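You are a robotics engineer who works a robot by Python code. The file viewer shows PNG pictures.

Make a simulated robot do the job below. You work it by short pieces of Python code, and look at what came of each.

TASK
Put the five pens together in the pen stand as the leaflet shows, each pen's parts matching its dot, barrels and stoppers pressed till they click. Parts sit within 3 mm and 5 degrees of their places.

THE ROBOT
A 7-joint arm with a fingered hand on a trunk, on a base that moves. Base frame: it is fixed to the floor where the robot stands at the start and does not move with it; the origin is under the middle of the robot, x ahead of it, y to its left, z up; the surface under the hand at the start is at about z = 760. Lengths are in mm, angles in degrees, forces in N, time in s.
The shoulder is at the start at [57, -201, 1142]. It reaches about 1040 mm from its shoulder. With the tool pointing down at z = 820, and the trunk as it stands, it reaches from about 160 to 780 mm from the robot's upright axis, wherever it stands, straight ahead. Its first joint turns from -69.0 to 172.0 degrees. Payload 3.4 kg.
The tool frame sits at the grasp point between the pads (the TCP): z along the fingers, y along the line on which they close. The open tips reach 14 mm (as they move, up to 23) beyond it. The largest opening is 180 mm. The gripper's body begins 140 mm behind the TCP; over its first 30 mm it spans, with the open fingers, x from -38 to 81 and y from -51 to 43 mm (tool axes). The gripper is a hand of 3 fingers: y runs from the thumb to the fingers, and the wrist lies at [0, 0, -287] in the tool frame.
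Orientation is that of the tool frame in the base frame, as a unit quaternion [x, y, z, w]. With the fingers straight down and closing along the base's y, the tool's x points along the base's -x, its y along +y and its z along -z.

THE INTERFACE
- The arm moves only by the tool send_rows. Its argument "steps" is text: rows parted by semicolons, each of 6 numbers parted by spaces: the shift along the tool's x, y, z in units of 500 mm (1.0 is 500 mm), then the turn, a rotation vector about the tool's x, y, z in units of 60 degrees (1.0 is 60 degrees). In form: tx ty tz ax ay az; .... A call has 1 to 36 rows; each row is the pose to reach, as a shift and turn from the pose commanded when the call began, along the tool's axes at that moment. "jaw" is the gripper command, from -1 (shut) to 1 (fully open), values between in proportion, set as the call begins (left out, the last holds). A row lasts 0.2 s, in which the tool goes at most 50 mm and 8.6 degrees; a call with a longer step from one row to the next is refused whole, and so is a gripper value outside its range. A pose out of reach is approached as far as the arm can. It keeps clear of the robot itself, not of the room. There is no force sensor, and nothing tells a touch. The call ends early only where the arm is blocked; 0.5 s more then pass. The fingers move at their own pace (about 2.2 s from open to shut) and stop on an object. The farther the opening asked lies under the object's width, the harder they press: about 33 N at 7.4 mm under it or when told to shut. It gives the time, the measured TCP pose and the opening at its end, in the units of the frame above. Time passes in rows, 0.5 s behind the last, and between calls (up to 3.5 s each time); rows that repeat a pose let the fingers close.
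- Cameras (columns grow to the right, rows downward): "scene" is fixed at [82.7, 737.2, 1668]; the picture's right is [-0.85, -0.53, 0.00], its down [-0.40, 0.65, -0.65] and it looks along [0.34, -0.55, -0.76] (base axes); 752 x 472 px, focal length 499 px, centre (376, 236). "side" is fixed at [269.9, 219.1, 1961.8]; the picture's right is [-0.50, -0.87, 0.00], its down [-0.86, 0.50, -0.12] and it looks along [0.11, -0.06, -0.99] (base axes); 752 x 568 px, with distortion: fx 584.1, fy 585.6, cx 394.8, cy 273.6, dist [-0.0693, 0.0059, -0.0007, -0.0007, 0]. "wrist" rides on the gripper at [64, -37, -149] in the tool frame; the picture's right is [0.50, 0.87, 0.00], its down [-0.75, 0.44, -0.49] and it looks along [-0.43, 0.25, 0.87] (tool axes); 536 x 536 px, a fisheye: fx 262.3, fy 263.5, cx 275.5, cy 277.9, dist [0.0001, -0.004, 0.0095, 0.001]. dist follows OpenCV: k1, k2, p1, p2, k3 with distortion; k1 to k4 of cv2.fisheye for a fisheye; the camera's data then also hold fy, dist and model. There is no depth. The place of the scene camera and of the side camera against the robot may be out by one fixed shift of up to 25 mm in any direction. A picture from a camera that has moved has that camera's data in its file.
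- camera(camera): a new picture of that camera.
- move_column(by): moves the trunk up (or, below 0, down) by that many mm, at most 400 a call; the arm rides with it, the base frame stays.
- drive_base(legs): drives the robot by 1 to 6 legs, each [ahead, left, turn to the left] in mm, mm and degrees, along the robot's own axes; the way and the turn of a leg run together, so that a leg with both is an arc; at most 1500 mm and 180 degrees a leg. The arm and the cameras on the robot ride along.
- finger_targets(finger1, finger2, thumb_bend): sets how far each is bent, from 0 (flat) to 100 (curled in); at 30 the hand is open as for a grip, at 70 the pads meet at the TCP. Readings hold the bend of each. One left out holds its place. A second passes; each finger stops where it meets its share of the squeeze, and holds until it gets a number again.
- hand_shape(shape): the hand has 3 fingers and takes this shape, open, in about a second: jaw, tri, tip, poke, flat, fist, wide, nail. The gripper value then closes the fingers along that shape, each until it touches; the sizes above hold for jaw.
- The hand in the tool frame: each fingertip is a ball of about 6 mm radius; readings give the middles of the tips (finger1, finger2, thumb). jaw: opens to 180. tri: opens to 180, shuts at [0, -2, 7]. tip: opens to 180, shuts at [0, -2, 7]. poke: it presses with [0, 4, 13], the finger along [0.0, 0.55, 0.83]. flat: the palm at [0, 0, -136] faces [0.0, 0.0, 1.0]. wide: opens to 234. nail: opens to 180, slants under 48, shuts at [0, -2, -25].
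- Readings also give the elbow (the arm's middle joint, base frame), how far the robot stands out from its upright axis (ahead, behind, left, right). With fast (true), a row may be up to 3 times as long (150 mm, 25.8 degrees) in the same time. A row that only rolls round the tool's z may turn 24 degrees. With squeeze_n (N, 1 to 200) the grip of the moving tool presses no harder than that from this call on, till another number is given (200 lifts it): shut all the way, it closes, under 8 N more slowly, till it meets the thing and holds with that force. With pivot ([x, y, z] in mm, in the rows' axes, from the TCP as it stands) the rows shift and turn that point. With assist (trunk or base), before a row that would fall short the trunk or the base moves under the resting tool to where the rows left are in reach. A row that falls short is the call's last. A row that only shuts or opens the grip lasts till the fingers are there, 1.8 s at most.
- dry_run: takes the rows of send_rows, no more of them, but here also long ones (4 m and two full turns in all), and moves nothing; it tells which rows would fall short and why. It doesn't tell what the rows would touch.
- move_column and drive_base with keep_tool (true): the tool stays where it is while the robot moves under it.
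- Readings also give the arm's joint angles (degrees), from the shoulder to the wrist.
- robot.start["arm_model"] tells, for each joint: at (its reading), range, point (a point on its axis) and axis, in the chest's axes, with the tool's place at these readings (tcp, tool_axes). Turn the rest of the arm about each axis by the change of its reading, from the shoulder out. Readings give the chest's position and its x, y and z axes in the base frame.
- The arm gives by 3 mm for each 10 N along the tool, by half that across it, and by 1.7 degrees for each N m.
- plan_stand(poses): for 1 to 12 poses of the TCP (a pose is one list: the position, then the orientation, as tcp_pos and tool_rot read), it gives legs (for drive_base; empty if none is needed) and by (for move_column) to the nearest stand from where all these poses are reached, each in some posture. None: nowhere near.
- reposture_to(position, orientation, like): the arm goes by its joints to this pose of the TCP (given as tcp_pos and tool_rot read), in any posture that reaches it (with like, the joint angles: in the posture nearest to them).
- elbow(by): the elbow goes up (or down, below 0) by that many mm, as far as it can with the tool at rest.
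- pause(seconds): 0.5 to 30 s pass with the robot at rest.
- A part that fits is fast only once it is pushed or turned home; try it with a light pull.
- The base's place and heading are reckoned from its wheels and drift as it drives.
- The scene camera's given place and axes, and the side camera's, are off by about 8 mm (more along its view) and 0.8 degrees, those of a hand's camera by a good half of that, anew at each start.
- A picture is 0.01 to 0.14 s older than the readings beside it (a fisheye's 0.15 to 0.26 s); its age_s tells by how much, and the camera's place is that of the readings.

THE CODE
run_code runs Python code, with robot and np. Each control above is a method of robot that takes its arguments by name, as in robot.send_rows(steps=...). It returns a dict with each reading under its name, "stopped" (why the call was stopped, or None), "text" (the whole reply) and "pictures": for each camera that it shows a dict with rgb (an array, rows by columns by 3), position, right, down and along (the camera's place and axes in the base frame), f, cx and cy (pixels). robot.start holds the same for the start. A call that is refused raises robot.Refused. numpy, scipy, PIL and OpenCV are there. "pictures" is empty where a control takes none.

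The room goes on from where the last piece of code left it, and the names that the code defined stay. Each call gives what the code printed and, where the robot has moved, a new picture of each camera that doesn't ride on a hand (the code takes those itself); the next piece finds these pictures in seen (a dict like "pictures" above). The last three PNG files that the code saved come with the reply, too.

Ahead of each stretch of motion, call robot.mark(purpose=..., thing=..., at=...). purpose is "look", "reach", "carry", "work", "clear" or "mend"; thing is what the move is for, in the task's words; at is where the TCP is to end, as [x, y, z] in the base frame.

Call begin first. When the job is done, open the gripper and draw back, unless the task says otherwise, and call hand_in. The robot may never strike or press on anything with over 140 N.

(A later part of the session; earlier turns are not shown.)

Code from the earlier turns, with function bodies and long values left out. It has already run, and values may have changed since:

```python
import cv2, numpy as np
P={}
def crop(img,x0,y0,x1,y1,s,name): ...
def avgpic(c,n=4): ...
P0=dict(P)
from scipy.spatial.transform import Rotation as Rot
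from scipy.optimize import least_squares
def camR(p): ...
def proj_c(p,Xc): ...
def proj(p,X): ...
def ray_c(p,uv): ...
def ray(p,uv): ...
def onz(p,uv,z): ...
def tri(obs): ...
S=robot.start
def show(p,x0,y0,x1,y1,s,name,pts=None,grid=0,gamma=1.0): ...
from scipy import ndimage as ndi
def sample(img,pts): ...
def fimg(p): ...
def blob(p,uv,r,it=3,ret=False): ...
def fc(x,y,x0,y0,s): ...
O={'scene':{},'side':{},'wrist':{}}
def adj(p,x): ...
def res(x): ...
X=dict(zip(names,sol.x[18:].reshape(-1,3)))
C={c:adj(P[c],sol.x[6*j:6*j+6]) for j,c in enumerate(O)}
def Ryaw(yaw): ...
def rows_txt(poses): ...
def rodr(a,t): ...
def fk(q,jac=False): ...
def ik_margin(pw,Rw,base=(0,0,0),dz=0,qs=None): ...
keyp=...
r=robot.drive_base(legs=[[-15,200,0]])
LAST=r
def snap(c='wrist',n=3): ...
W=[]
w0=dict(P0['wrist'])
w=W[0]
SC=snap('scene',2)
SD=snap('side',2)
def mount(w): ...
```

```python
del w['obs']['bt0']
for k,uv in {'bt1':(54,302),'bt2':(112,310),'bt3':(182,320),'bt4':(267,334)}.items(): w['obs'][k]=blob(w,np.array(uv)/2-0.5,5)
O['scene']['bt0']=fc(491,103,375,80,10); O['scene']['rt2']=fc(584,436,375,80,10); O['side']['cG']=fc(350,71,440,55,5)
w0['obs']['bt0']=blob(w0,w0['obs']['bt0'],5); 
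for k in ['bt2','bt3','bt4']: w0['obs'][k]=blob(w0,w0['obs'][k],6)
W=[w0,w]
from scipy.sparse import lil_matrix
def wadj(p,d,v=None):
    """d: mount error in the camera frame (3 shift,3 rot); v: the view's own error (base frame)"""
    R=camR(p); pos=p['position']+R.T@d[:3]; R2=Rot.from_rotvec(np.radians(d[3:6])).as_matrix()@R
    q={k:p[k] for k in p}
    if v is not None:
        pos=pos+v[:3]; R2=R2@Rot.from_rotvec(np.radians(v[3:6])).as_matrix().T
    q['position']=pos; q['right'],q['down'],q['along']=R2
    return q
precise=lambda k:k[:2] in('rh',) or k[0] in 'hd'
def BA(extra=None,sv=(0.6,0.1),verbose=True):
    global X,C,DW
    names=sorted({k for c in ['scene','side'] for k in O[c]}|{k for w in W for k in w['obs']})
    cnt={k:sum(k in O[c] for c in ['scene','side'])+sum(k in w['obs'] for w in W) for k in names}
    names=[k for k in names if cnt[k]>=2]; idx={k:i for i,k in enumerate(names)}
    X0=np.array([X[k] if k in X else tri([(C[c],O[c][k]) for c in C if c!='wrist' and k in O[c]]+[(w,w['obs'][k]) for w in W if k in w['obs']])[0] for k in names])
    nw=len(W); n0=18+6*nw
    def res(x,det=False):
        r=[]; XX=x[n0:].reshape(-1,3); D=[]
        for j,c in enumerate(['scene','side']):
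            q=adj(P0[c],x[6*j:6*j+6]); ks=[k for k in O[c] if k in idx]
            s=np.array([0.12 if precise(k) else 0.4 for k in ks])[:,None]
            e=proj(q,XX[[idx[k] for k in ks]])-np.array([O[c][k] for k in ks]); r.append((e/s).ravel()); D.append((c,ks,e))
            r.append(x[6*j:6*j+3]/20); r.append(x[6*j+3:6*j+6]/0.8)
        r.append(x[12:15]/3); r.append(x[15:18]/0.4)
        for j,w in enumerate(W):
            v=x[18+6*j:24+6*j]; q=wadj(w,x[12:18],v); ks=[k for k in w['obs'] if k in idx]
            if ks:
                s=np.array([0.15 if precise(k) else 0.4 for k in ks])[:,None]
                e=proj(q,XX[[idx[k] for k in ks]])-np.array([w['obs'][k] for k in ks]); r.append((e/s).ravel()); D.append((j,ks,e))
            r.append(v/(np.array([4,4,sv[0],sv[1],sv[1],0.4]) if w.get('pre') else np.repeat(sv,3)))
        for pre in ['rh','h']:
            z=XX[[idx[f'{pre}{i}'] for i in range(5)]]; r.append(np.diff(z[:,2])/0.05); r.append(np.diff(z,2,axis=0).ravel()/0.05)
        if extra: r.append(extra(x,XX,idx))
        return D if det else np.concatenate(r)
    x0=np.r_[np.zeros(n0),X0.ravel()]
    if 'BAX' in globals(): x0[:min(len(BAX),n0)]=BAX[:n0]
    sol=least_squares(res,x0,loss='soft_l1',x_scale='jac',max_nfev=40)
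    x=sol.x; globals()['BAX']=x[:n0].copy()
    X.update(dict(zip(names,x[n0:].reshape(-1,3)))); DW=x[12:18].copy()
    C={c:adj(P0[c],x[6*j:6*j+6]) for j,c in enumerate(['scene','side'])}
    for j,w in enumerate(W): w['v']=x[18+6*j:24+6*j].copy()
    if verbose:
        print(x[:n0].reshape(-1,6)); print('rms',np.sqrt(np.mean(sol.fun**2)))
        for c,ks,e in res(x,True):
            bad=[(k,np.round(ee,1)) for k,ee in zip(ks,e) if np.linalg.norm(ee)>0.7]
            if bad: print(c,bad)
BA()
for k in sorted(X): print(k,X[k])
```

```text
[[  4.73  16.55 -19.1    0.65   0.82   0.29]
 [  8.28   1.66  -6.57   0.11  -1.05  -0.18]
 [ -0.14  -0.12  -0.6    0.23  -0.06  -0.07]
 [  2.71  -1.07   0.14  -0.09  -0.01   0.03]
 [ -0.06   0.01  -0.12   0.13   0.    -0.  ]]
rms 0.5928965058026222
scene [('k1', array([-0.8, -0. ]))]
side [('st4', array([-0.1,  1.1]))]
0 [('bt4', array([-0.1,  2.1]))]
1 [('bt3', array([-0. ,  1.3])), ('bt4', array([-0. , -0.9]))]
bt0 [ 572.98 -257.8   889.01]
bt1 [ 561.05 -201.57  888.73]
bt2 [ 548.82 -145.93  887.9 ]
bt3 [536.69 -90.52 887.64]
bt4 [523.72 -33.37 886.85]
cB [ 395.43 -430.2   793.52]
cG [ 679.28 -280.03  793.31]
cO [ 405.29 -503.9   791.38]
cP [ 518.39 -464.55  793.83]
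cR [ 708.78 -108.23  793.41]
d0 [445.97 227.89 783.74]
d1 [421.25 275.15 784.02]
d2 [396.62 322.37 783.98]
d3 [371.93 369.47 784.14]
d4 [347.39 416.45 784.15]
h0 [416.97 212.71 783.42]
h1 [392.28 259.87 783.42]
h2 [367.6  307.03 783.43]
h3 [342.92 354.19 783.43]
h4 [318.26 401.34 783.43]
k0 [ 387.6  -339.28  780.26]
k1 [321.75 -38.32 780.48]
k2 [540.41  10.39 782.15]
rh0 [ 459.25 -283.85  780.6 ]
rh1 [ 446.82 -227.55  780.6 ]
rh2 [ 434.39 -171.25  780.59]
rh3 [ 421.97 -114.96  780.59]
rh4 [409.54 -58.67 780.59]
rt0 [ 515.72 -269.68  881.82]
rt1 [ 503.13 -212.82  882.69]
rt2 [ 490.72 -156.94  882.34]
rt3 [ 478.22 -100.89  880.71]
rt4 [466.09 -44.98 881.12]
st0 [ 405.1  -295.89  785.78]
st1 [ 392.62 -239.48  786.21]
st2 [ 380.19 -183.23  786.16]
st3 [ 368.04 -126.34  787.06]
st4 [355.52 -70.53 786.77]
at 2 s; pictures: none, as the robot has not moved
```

```python
def edge_pts(p,xs,y0f):
    out=[]; g=p['rgb'][...,1].astype(float)
    for x in xs:
        y=int(y0f(x)); col=ndi.gaussian_filter1d(g[:,x],1.5,order=1); a=max(0,y-15); out.append((x,a+np.argmin(col[a:y+15])))
    return np.array(out,float)
e1=edge_pts(P0['scene'],range(10,340,20),lambda x:303-(303/372)*x); e2=edge_pts(P0['side'],list(range(5,30,10))+list(range(240,440,20)),lambda x:265-265/435*x)
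def plane(p,e):
    d=ray(p,e); n=np.linalg.svd(d)[2][2]; return n,n@p['position'],np.abs(d@n).max()
n1,d1,r1=plane(C['scene'],e1); n2,d2,r2=plane(C['side'],e2); print(r1,r2)
for y in [-500,-100,400]: print(np.linalg.solve(np.array([n1,n2,[0,1,0]]),[d1,d2,y]))
CMD={'p':np.array(W[1]['position'])-Ryaw(0).apply([64.3,-37,-148.7]),'R':Rot.from_euler('z',-0.1,degrees=True)*Rot.from_quat(S['tool_rot'])}
print(CMD['p'])
for yaw in [0,30,60,90]:
    Y=Ryaw(yaw)
    pl=[[708,-108,860],[708,-108,793],[708,-108,900],[392,260,850],[679,-280,900],[679,-280,793],[518,-464,900],[518,-464,793],[405,-504,793],[405,-504,900],[318,401,900],[318,401,810],[573,-258,940],[573,-258,880],[318,401,1050],[417,213,1050],[355,-70,800]]
    r=robot.dry_run(steps=rows_txt([(p,Y) for p in pl[:8]])); print(yaw,r['text'].split('\n')[0])
    r=robot.dry_run(steps=rows_txt([(p,Y) for p in pl[8:]])); print(yaw,r['text'].split('\n')[0])
for k in [[708,-108,793],[679,-280,793],[405,-504,793],[573,-258,880],[355,-70,800],[417,213,850],[318,401,850],[318,401,1030]]:
    print(k,ik_margin(k,Ryaw(60).as_matrix(),(-15,200,0))[:2])
```

```text
0.0029264411077187425 0.03295445906285749
[ 803.24 -500.   1042.05]
[ 791.53 -100.   1022.87]
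[776.88 400.   998.89]
[505.  122.4 990.2]
0 every row is in reach
0 every row is in reach
30 every row is in reach
30 every row is in reach
60 every row is in reach
60 every row is in reach
90 every row is in reach
90 every row is in reach
[708, -108, 793] (np.float64(27.104705470484674), array([ 88.36,  36.98, -81.26,  48.02, -97.49,  87.9 ,  40.64]))
[679, -280, 793] (np.float64(26.983930066016626), array([ 86.54,  47.26, -76.64,  39.6 , -98.83,  88.02,  21.65]))
[405, -504, 793] (np.float64(34.593937716449105), array([ 65.54,  90.17, -69.03,  65.43, -85.47,  80.41,   4.89]))
[573, -258, 880] (np.float64(20.086444357261115), array([ 94.49,  66.14, -82.2 ,  74.19, -92.49,  94.91,  37.87]))
[355, -70, 800] (np.float64(16.28386937121546), array([ 73.67,  76.06, -73.51, 127.72, -98.21,  88.38,  80.97]))
[417, 213, 850] (np.float64(29.500828106840004), array([101.03,  26.18, -95.31, 108.32, -87.77,  85.5 , 111.89]))
[318, 401, 850] (np.float64(18.354767813805914), array([102.43,  -4.65, -95.39,  97.3 , -85.45,  83.56, 131.44]))
[318, 401, 1030] (np.float64(20.342107314658723), array([126.33,  -2.66, -92.11,  92.33, -60.89,  85.72, 123.33]))
at 2 s; pictures: scene, side
```

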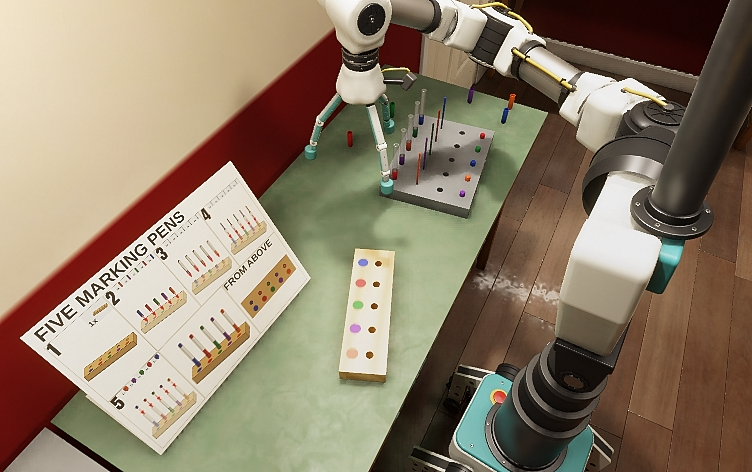

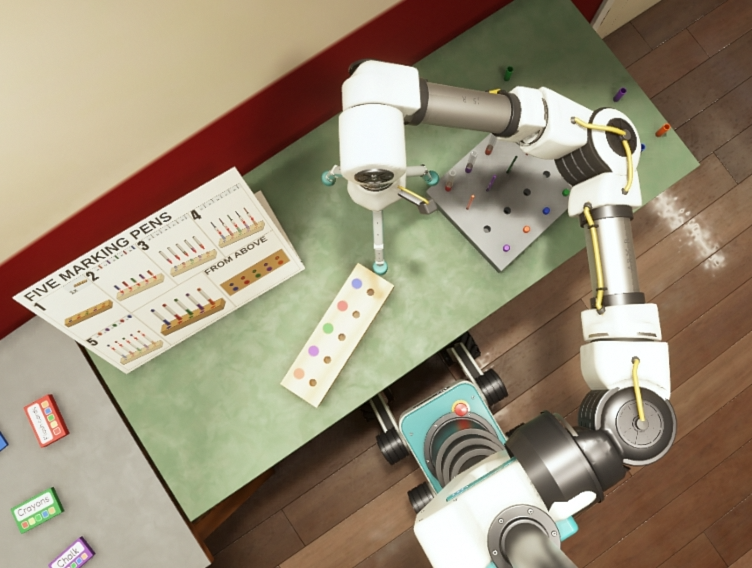

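```python
def plane_r(p,e):
    d=ray(p,e); best=None
    for i in range(len(d)):
        for j in range(i):
            n=np.cross(d[i],d[j]); n/=np.linalg.norm(n); m=np.abs(d@n)<0.003
            if best is None or m.sum()>best.sum(): best=m
    print(best.sum(),len(best)); return plane(p,e[best])
e2=edge_pts(P0['side'],list(range(250,450,10)),lambda x:(134-(x-240)*0.59))
e2=np.vstack([e2,edge_pts(P0['side'],[2,10,20],lambda x:264-0.56*x)])
n2,d2,r2=plane_r(C['side'],e2); print(r2)
for y in [-500,-100,400]: print(np.linalg.solve(np.array([n1,n2,[0,1,0]]),[d1,d2,y]))
def smooth_path(pts,rad=40):
    pts=[np.array(p,float) for p in pts]; out=[pts[0]]
    rads=rad if hasattr(rad,'__len__') else [rad]*len(pts)
    for i in range(1,len(pts)-1):
        a,b,c=pts[i-1],pts[i],pts[i+1]; la=np.linalg.norm(b-a); lc=np.linalg.norm(c-b); r=rads[i-1]
        ra=min(r,la*(0.95 if i==1 else 0.5)); rc=min(r,lc*(0.95 if i==len(pts)-2 else 0.5))
        p0=b+(a-b)/la*ra; p2=b+(c-b)/lc*rc
        for t in np.linspace(0,1,15): out.append((1-t)**2*p0+2*t*(1-t)*b+t*t*p2)
    out.append(pts[-1]); out=np.array(out)
    keep=np.r_[True,np.linalg.norm(np.diff(out,axis=0),axis=1)>1e-6]; return out[keep]
def plan(pts,R=None,vmax=46,v0=8,v1=4,acc=12,rad=40,slow0=0,slow1=0,rot=(0.0,0.9)):
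    """rows along a rounded path; speeds in mm a row; slow0/slow1: stretches kept at v0/v1"""
    path=smooth_path([CMD['p']]+list(pts),rad); s=np.r_[0,np.cumsum(np.linalg.norm(np.diff(path,axis=0),axis=1))]; L=s[-1]
    R=CMD['R'] if R is None else R; rv=(R*CMD['R'].inv()).as_rotvec(); ang=np.degrees(np.linalg.norm(rv))
    if L<1e-6: return [(CMD['p'].copy(),R)]
    ss=np.linspace(0,L,600); v=np.minimum.reduce([np.full_like(ss,vmax),np.sqrt(v0**2+2*acc*np.maximum(ss-slow0,0)),np.sqrt(v1**2+2*acc*np.maximum(L-slow1-ss,0))])
    t=np.r_[0,np.cumsum(np.diff(ss)/(0.5*(v[1:]+v[:-1])))]; n=max(1,int(np.ceil(t[-1])),int(np.ceil(ang*1.5/8/(rot[1]-rot[0]))))
    poses=[]
    for k in range(1,n+1):
        sk=np.interp(t[-1]*k/n,t,ss); u=np.clip((k/n-rot[0])/(rot[1]-rot[0]),0,1); u=u*u*(3-2*u)
        poses.append((np.array([np.interp(sk,s,path[:,j]) for j in range(3)]),Rot.from_rotvec(rv*u)*CMD['R']))
    return poses
LOG=[]
def jawv(wd): return float(np.clip(-1+2*wd/180,-1,1))
def send(poses,width=None,**kw):
    global LAST
    if width is not None: kw['jaw']=jawv(width)
    while poses:
        chunk,poses=poses[:36],poses[36:]
        r=robot.send_rows(steps=rows_txt(chunk),**kw); kw.pop('jaw',None)
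        CMD['p']=np.array(chunk[-1][0],float); CMD['R']=chunk[-1][1]; LAST=r
        LOG.append((CMD['p'].copy(),CMD['R'],{k:v for k,v in r.items() if k!='pictures'}))
        if r['stopped']: print('STOPPED',r['text']); raise RuntimeError('stopped')
    return r
def brief(r=None):
    r=r or LAST
    print('t',r['t'],'cmd',CMD['p'],'tcp-cmd',np.array(r['tcp_pos'])-CMD['p'],'rot',np.degrees((Rot.from_quat(r['tool_rot'])*CMD['R'].inv()).as_rotvec()),'w',r['grip_width'],'tips',r['fingertips'],'q',r['joint angles'])
def go(pts,R=None,width=None,sq=None,**kw):
    k={} if sq is None else {'squeeze_n':sq}
    r=send(plan(pts,R,**kw),width,**k); brief(r); return r
def hold(width=None,sq=None,n=1):
    k={} if sq is None else {'squeeze_n':sq}
    r=send([(CMD['p'].copy(),CMD['R'])]*n,width,**k); brief(r); return r
RY=Ryaw(58)
ps=plan([[640,-20,965],[708,-108,900],[708,-108,845]],RY,rad=60)
print(len(ps)); print(np.array([p for p,_ in ps])); print(robot.dry_run(steps=rows_txt(ps))['text'])
```

```text
9 23
0.0028310453411522257
[ 682.75 -500.   1160.39]
[ 706.89 -100.   1106.  ]
[ 737.06  400.   1038.  ]
13
[[ 512.51  114.48  988.8 ]
 [ 525.83  100.43  986.31]
 [ 544.96   80.25  982.74]
 [ 569.73   54.12  978.12]
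 [ 596.18   26.22  973.18]
 [ 622.08   -1.74  966.28]
 [ 646.28  -29.55  954.42]
 [ 668.33  -56.7   937.8 ]
 [ 688.12  -82.27  916.72]
 [ 701.13  -99.12  891.5 ]
 [ 706.61 -106.2   868.61]
 [ 707.89 -107.86  852.63]
 [ 708.   -108.    845.  ]]
every row is in reach
fingertips at the last pose, as now bent (base frame): [[623.0, -153.0, 840.0], [710.0, -12.0, 840.0], [789.0, -158.0, 840.0]]
at 2 s; pictures: scene, side
```

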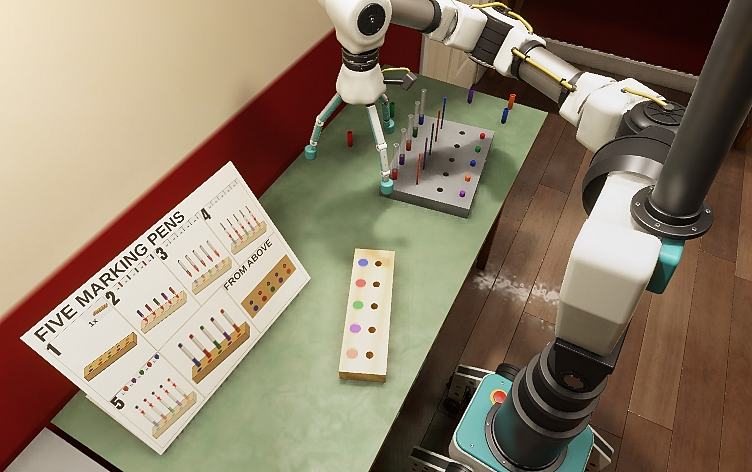

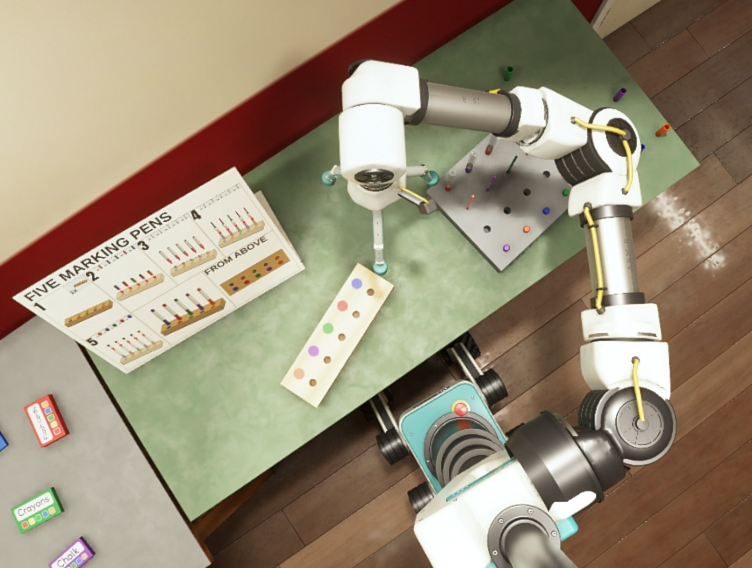

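```python
def redline(p,xs,y0,y1,rev=False):
    im=p['rgb'].astype(float); ratio=im[...,1]/(im[...,0]+5); out=[]
    for x in xs:
        col=ratio[y0:y1,x]; ys=np.arange(y0,y1)
        if rev: col=col[::-1]; ys=ys[::-1]
        i=np.argmax(col<0.65)
        if i>3: out.append((x,ys[i]))
    return np.array(out,float)
e1=redline(P0['scene'],list(range(5,40,10))+list(range(60,350,20)),0,330); e2=redline(P0['side'],list(range(5,440,15)),0,290)
print(e2.T)
n1,d1,r1=plane_r(C['scene'],e1); n2,d2,r2=plane_r(C['side'],e2); print(r1,r2)
for y in [-500,-100,400]: print(np.linalg.solve(np.array([n1,n2,[0,1,0]]),[d1,d2,y]))
show(P0['side'],0,0,752,568,1.6,'a.png',e2)
```

```text
[[  5.  20.  35.  50.  65.  80.  95. 110. 125. 140. 155. 170. 185. 200. 215. 230. 245. 260. 275. 290. 305. 320. 335. 350. 365. 380. 395.]
 [261. 251. 241. 230. 220. 210. 200. 190. 180. 170. 160. 150. 140. 130. 120. 110. 100.  91.  81.  71.  62.  52.  42.  33.  23.  14.   4.]]
19 19
27 27
0.0005450429695608435 0.0005778081172539883
[ 852.16 -500.    994.39]
[ 820.74 -100.    994.3 ]
[781.47 400.   994.19]
at 2 s; pictures: a.png
```

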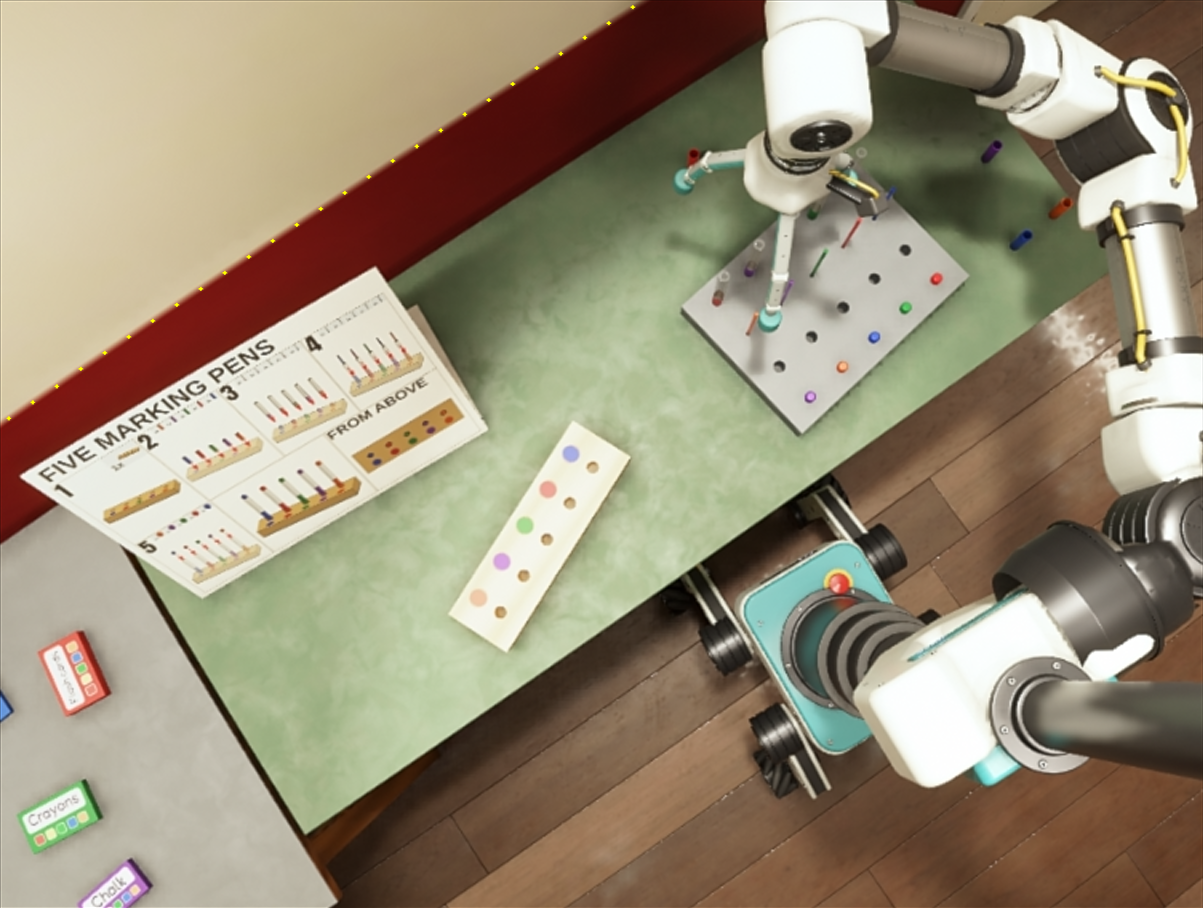

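```python
robot.mark(purpose='reach',thing='red cap',at=[708,-108,795])
go([[640,-20,965],[708,-108,900],[708,-108,840]],RY,width=34,rad=60)
def look(n=3):
    w=snap('wrist',n); w['rd']={k:v for k,v in LAST.items() if k!='pictures'}; w['cmd']=(CMD['p'].copy(),CMD['R']); w['obs']={}; VIEWS.append(w); return w
VIEWS=[]
w=look(4); print(LAST['text']); print(mount(w))
q=wadj(w,DW); ks=list(X); show(w,0,0,536,536,2.4,'a.png',proj(q,np.array([X[k] for k in ks])),20)
```

```text
t 6.1 cmd [ 708. -108.  840.] tcp-cmd [-0.5  0.   2. ] rot [0.   0.   0.05] w 33.4 tips [[19.9, 10.6, 6.7], [-20.0, 11.7, 7.7], [-0.2, -22.9, 7.1]] q [94.9, 38.7, -85.9, 51.8, -93.3, 90.9, 45.1]
t: 6.1
tcp_pos: [707.5, -108.0, 842.0]
tool_rot: [-0.485, 0.874, 0.0, 0.0]
grip_width: 33.4
shape: jaw
bend: [63.0, 62.0, 62.0]
fingertips: [[19.9, 10.6, 6.7], [-20.0, 11.7, 7.7], [-0.2, -22.9, 7.1]]
joint angles: [94.9, 38.7, -85.9, 51.8, -93.3, 90.9, 45.1]
elbow: [364.8, -217.6, 1130.5]
joints allow a turn about the tool's z of: [120.0, -210.0]
trunk travel left (down, up): [-250.0, 292.0]
robot x, y, heading: [-8.4, 201.1, -0.1]
stands out: [788.0, 270.0, 266.0, 491.0]
chest position: [29.9, 194.7, 1142.1]
chest axes: [[0.9916, 0.0023, -0.1294], [-0.0017, 1.0, 0.0046], [0.1294, -0.0044, 0.9916]]
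(array([  62.52,  -34.86, -148.4 ]), array([[ 0.5 ,  0.87, -0.  ],
       [-0.75,  0.43, -0.49],
       [-0.43,  0.25,  0.87]]))
at 6 s; pictures: scene, side, a.png
```

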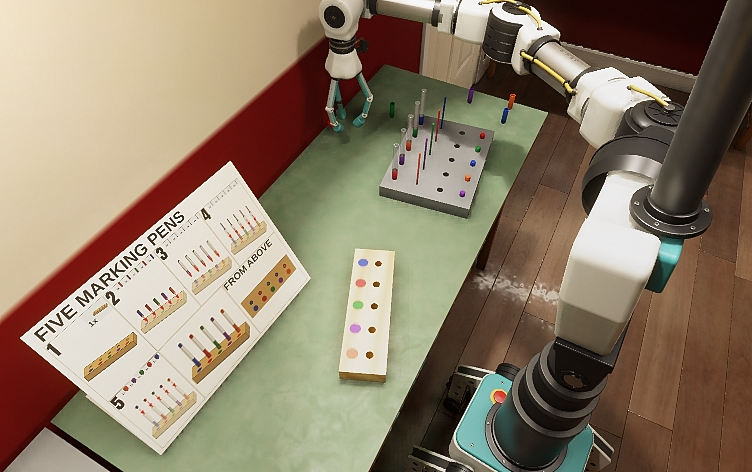

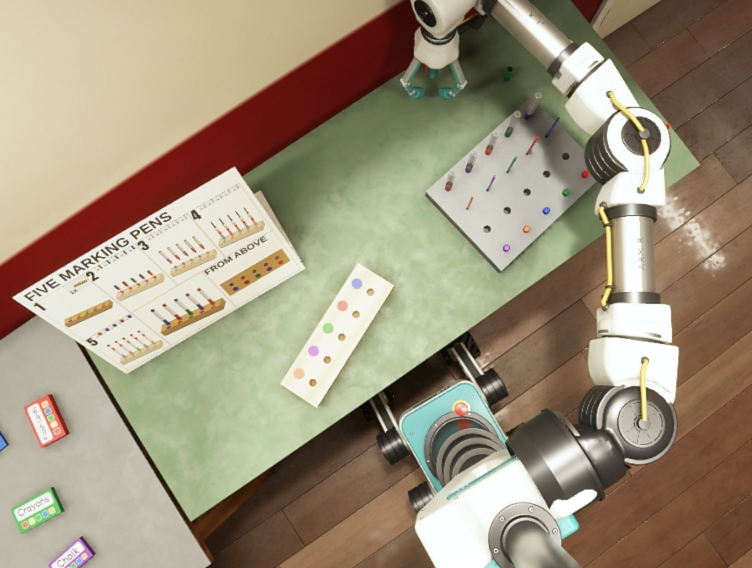

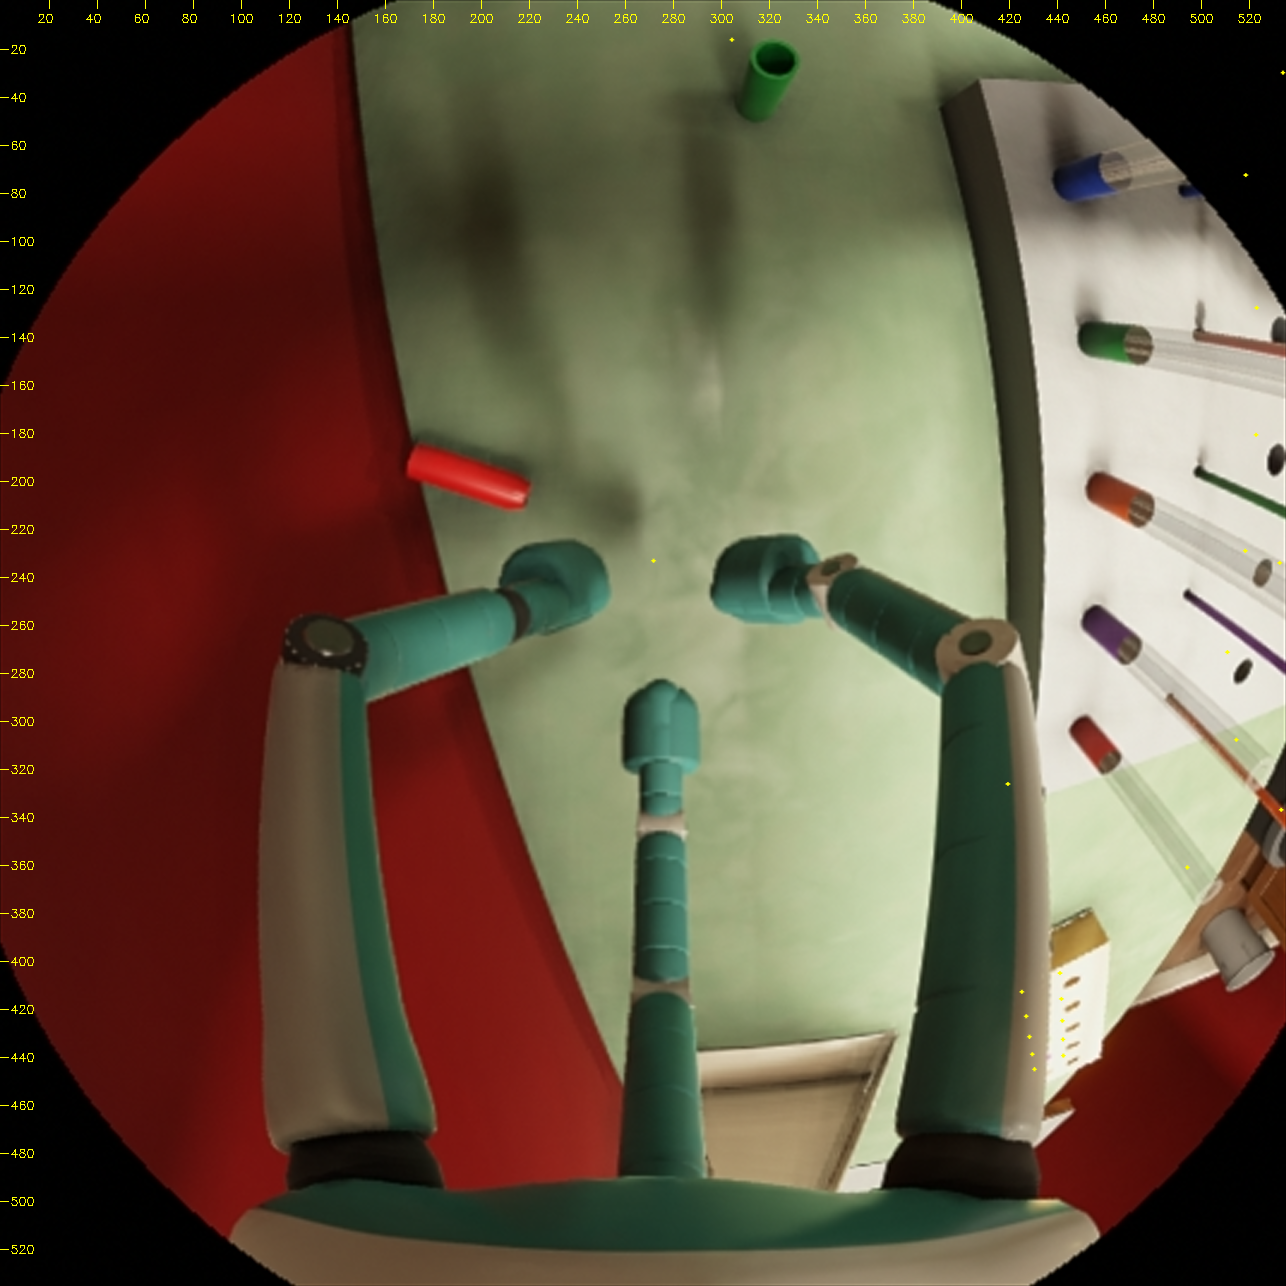

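```python
w2=snap('wrist',2); SC=snap('scene',1); SD=snap('side',1)
show(w2,140,140,360,340,5,'a.png',None,10)
Rt=RY.as_matrix(); tp=np.array(LAST['tcp_pos'])+np.array(LAST['fingertips'])@Rt.T
show(SC,300,60,420,170,9,'b.png',proj(C['scene'],np.vstack([tp,X['cR']])),10,0.7)
show(SD,380,20,530,130,8,'c.png',proj(C['side'],np.vstack([tp,X['cR']])),10,0.7)
print(w['position'],w2['position'],w['age_s'])
```

```text
[ 704.  -179.5  990.4] [ 704.  -179.5  990.4] 0.24
at 6 s; pictures: a.png, b.png, c.png
```

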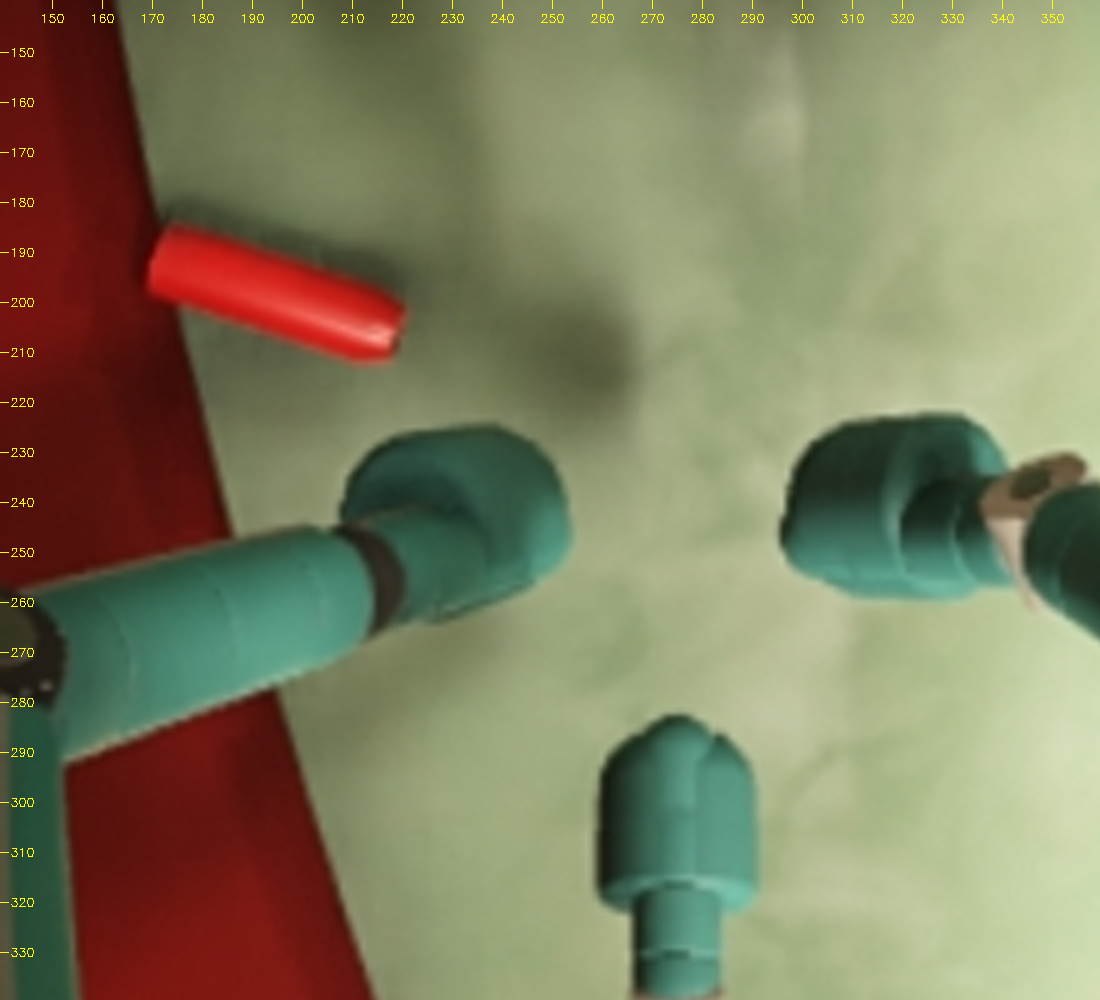

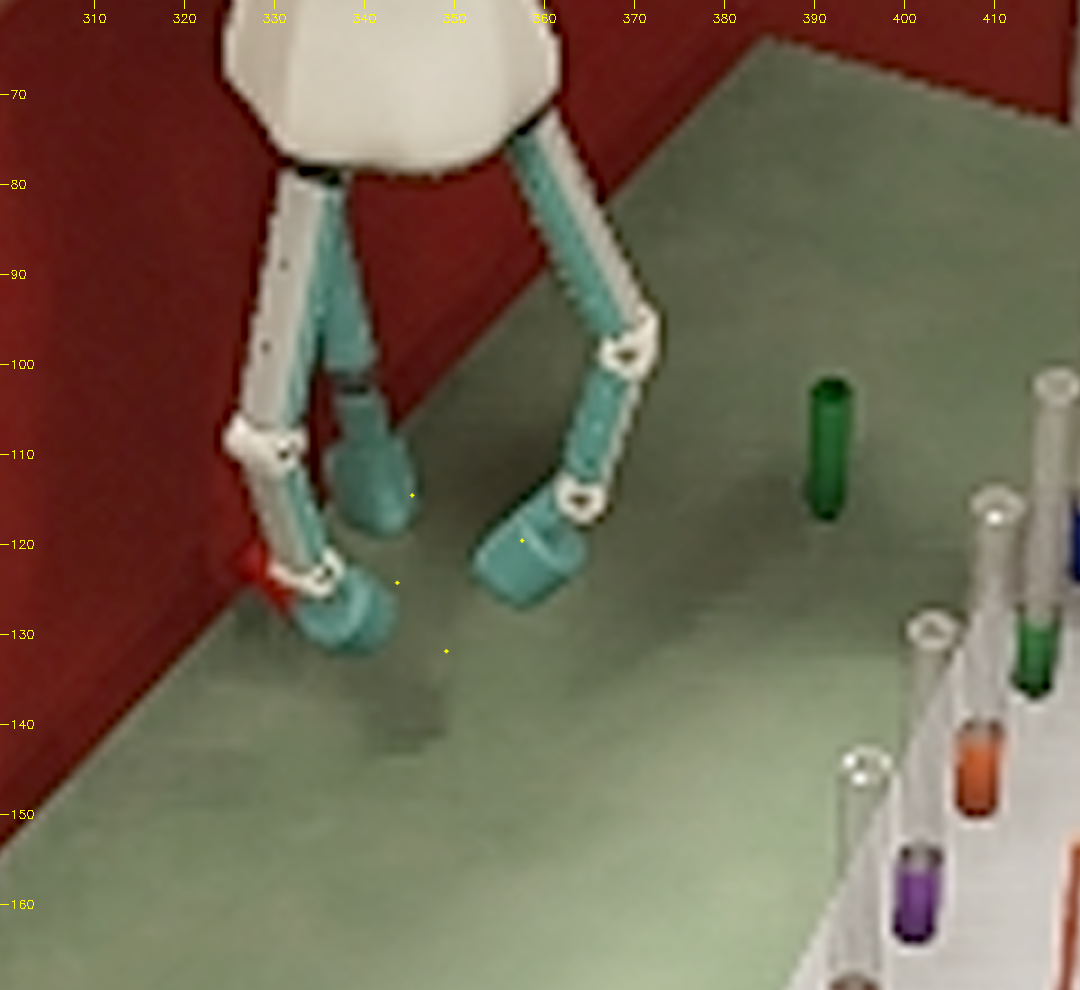

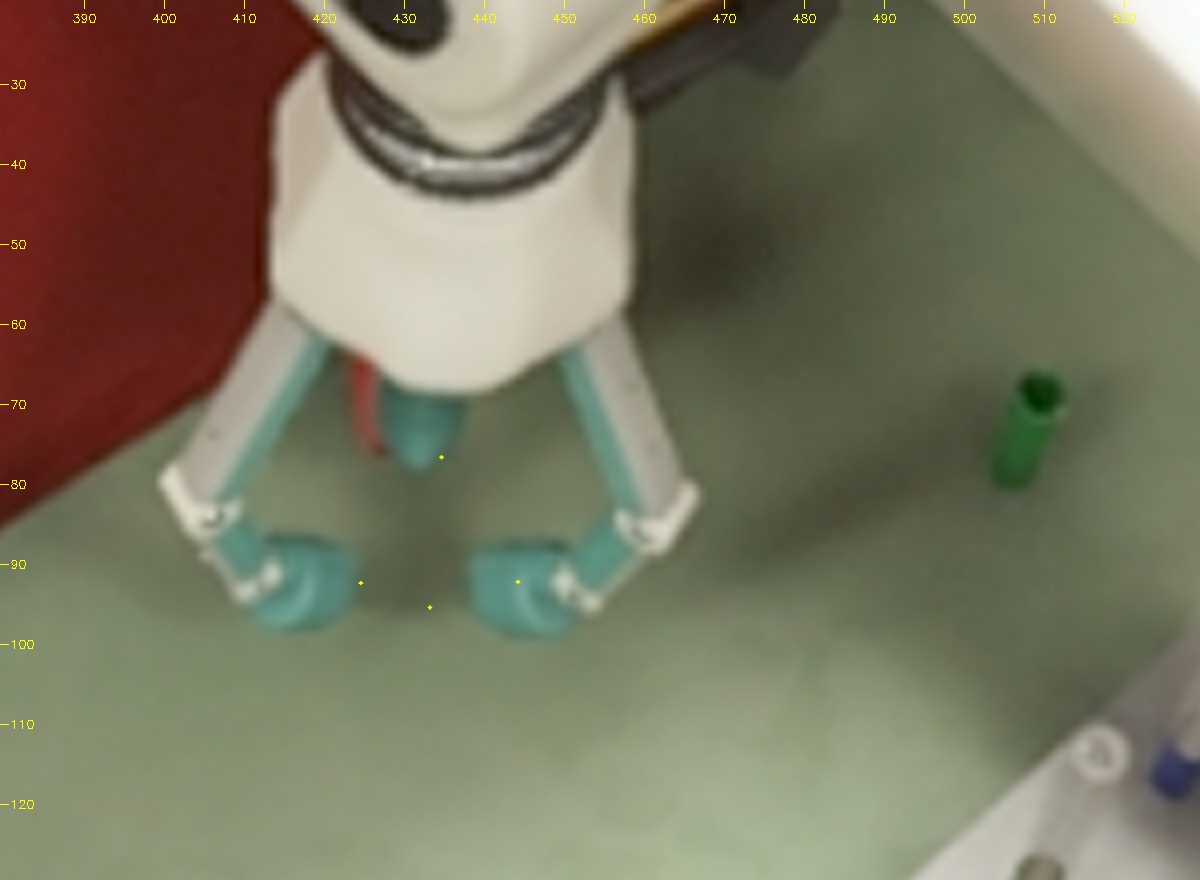

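```python
show(w,400,20,536,460,3.2,'a.png',None,20)
show(w,140,140,360,340,5,'b.png',None,10)
show(w,420,360,480,460,12,'c.png',None,10)
```

```text
at 6 s; pictures: a.png, b.png, c.png
```

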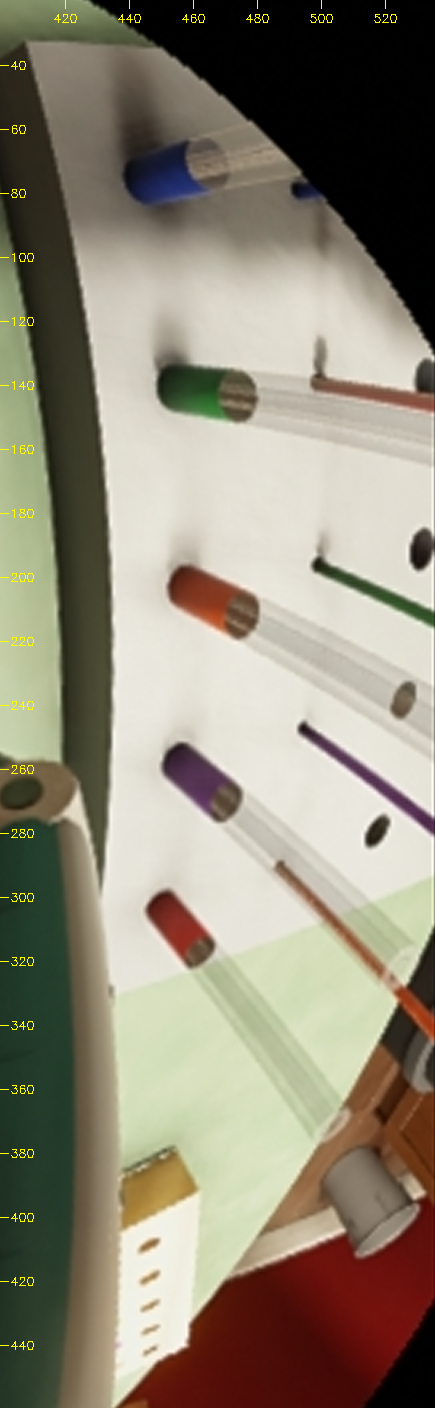

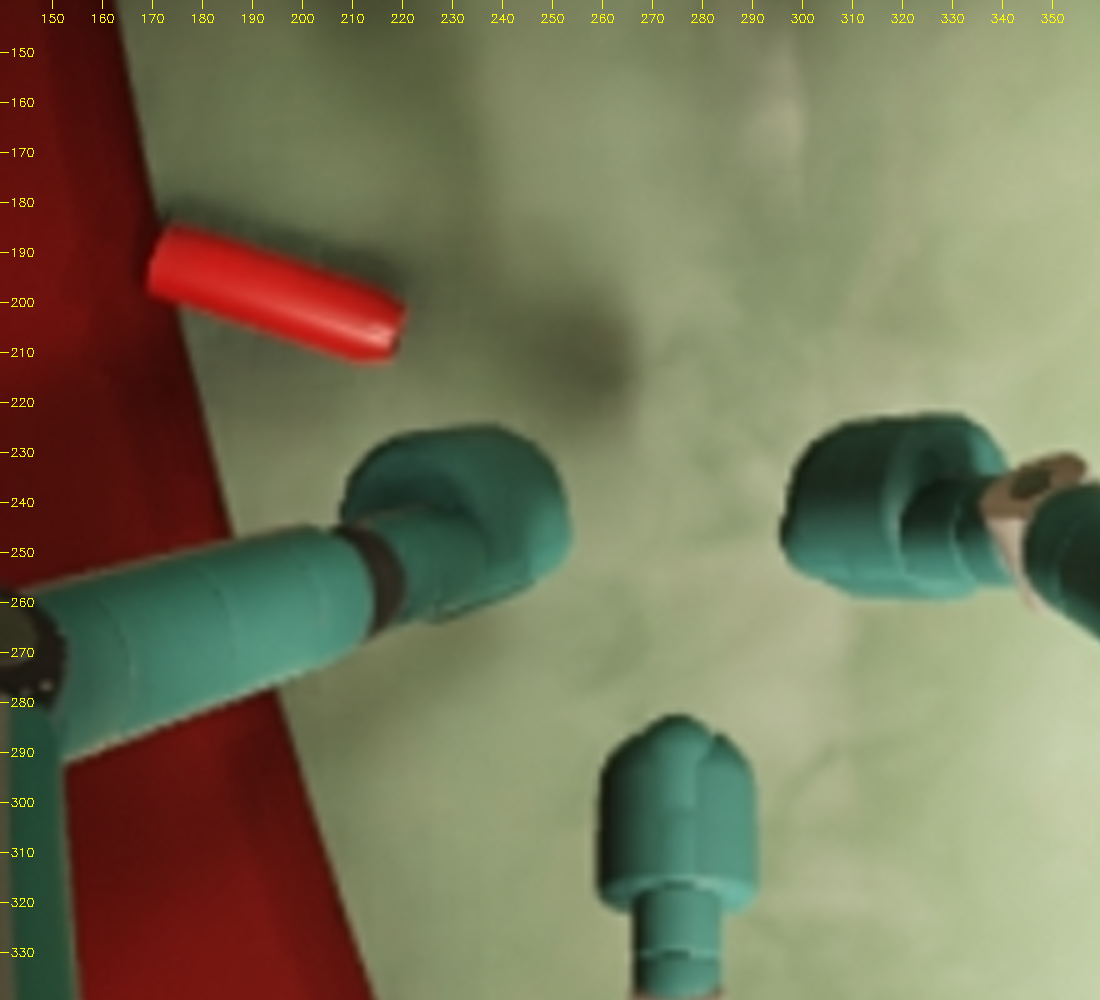

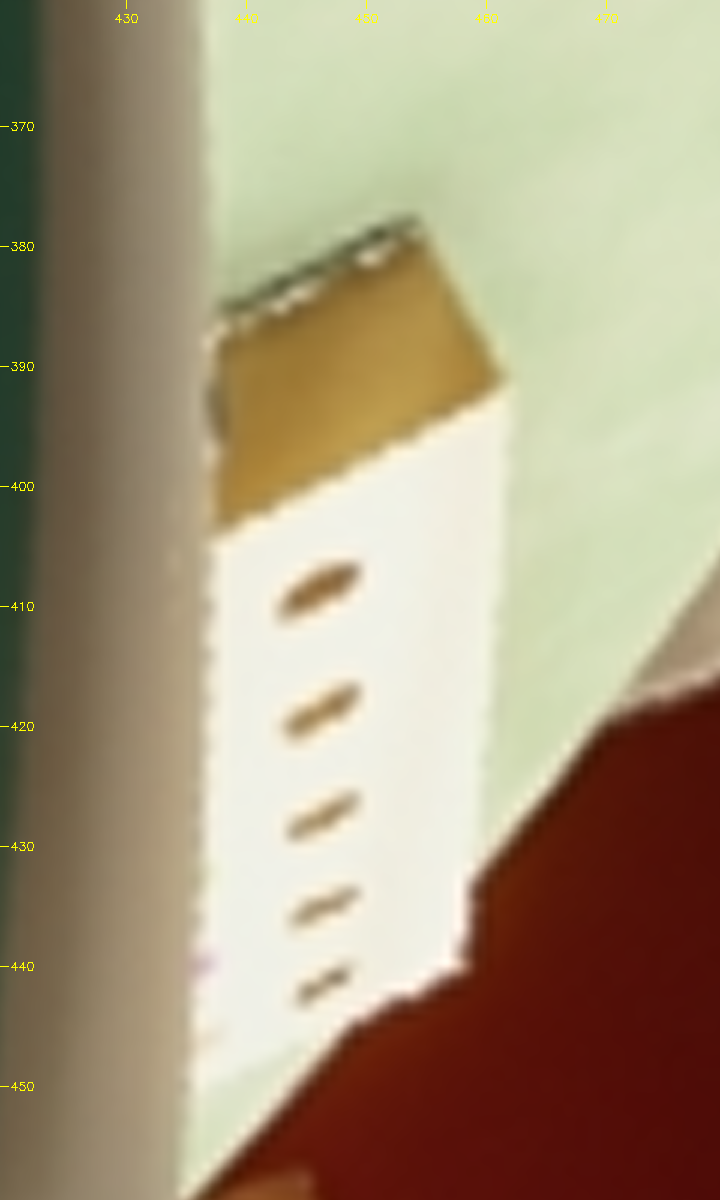

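```python
w['obs']={'cG':blob(w,(321.5,24),9),'rh2':fc(422,548,400,20,3.2),'rh3':fc(403,699,400,20,3.2),'rh4':fc(377,830,400,20,3.2),'bt4':fc(333,1122,400,20,3.2)}
for i,uv in enumerate([(319,590),(321,712),(322,816),(323,906),(323,985)]): w['obs'][f'h{i}']=fc(*uv,420,360,12)
def pnp(w,ks=None,pri=(50,10)):
    ks=ks or [k for k in w['obs'] if k in X]
    f=lambda v:np.r_[((proj(wadj(w,DW,v),np.array([X[k] for k in ks]))-np.array([w['obs'][k] for k in ks]))/0.3).ravel(),v/np.repeat(pri,3)]
    s=least_squares(f,np.zeros(6),loss='soft_l1'); return s.x,dict(zip(ks,np.round(s.fun[:-6].reshape(-1,2)*0.3,1)))
print(pnp(w))
W.append(w); W[0]['pre']=True
BA(sv=(1.5,0.2))
for k in ['cR','cG','cP','cO','cB','h0','h4','rh0','rh4','bt0','bt4']: print(k,X[k])
```

```text
(array([12.3 , -9.06, -6.44, -0.04,  0.1 , -0.17]), {'cG': array([ 0.1, -0.4]), 'rh2': array([-0.2,  0. ]), 'rh3': array([0. , 0.1]), 'rh4': array([-0.2,  0.1]), 'bt4': array([-1., -0.]), 'h0': array([ 0.1, -0. ]), 'h1': array([0.2, 0.1]), 'h2': array([0.2, 0.1]), 'h3': array([0.1, 0. ]), 'h4': array([ 0. , -0.1])})
[[ 13.18  -4.24 -32.54   0.67   0.82   0.22]
 [ 10.7   -4.67 -29.56   0.17  -1.04  -0.26]
 [ -0.44  -1.76  -2.11   0.2    0.01  -0.17]
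 [  0.96   5.05   0.6   -0.09  -0.03   0.06]
 [ -0.9   -0.34   0.28   0.18   0.01   0.02]
 [  0.56  -0.06  -0.71  -0.    -0.02  -0.07]]
rms 0.5986328333178377
scene [('k1', array([-0.9, -0. ]))]
side [('st4', array([-0.1,  1.1]))]
0 [('bt4', array([0.1, 2. ]))]
1 [('bt3', array([-0.1,  1.3])), ('bt4', array([-0.3, -1.3]))]
cR [ 697.81 -104.23  804.67]
cG [ 669.11 -270.72  804.1 ]
cP [ 512.47 -449.32  805.45]
cO [ 402.73 -487.36  802.98]
cB [ 393.28 -415.95  805.01]
h0 [415.16 207.53 794.86]
h4 [319.54 390.76 794.87]
rh0 [ 455.41 -274.21  792.33]
rh4 [407.52 -55.78 792.32]
bt0 [ 565.78 -249.12  897.55]
bt4 [517.88 -31.53 896.1 ]
at 6 s; pictures: none, as the robot has not moved
```

```python
MR=Rot.from_matrix([mount(v)[1] for v in W]).mean().as_matrix(); MP=np.array([64.,-37.,-148.8]); print(np.round(MR,4))
def tool2cam(Xt,d=None):
    d=DW if d is None else d
    Xc=(np.atleast_2d(Xt)-MP)@MR.T-d[:3]; return Xc@Rot.from_rotvec(np.radians(d[3:6])).as_matrix().T
def projt(Xt,d=None): return proj_c(W[0],tool2cam(Xt,d))
ft=np.array(LAST['fingertips']); print(projt(ft))
a=np.linspace(0,2*np.pi,24); pts=np.vstack([projt(f)+9.2*np.c_[np.cos(a),np.sin(a)] for f in ft])
show(w,205,215,345,325,9,'a.png',pts,10,0.7)
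q=wadj(w,DW,w['v'])
print('cap ends',onz(q,[[171.5,191.5],[218.5,207]],767.0))
print('table edge',onz(q,[[163,140],[186,244],[194,278],[215,340]],760.5))
n1,d1,r1=plane_r(C['scene'],e1); n2,d2,r2=plane_r(C['side'],e2)
for y in [-500,-130,400]: print(np.linalg.solve(np.array([n1,n2,[0,1,0]]),[d1,d2,y]))
show(w,295,5,345,60,16,'b.png',None,5,0.7)
show(SD,380,0,600,130,5,'c.png',None,10,0.8)
```

```text
[[ 0.5   0.87 -0.  ]
 [-0.75  0.43 -0.49]
 [-0.43  0.25  0.87]]
[[305.83 244.5 ]
 [276.51 290.02]
 [245.52 245.41]]
cap ends [[ 798.5  -146.76  767.  ]
 [ 756.46 -128.21  767.  ]]
table edge [[ 803.21 -194.49  760.5 ]
 [ 795.36  -92.53  760.5 ]
 [ 794.02  -54.23  760.5 ]
 [ 785.91   32.63  760.5 ]]
19 19
27 27
[ 836.93 -500.   1000.49]
[ 808.65 -130.   1000.24]
[768.13 400.   999.88]
at 6 s; pictures: a.png, b.png, c.png
```

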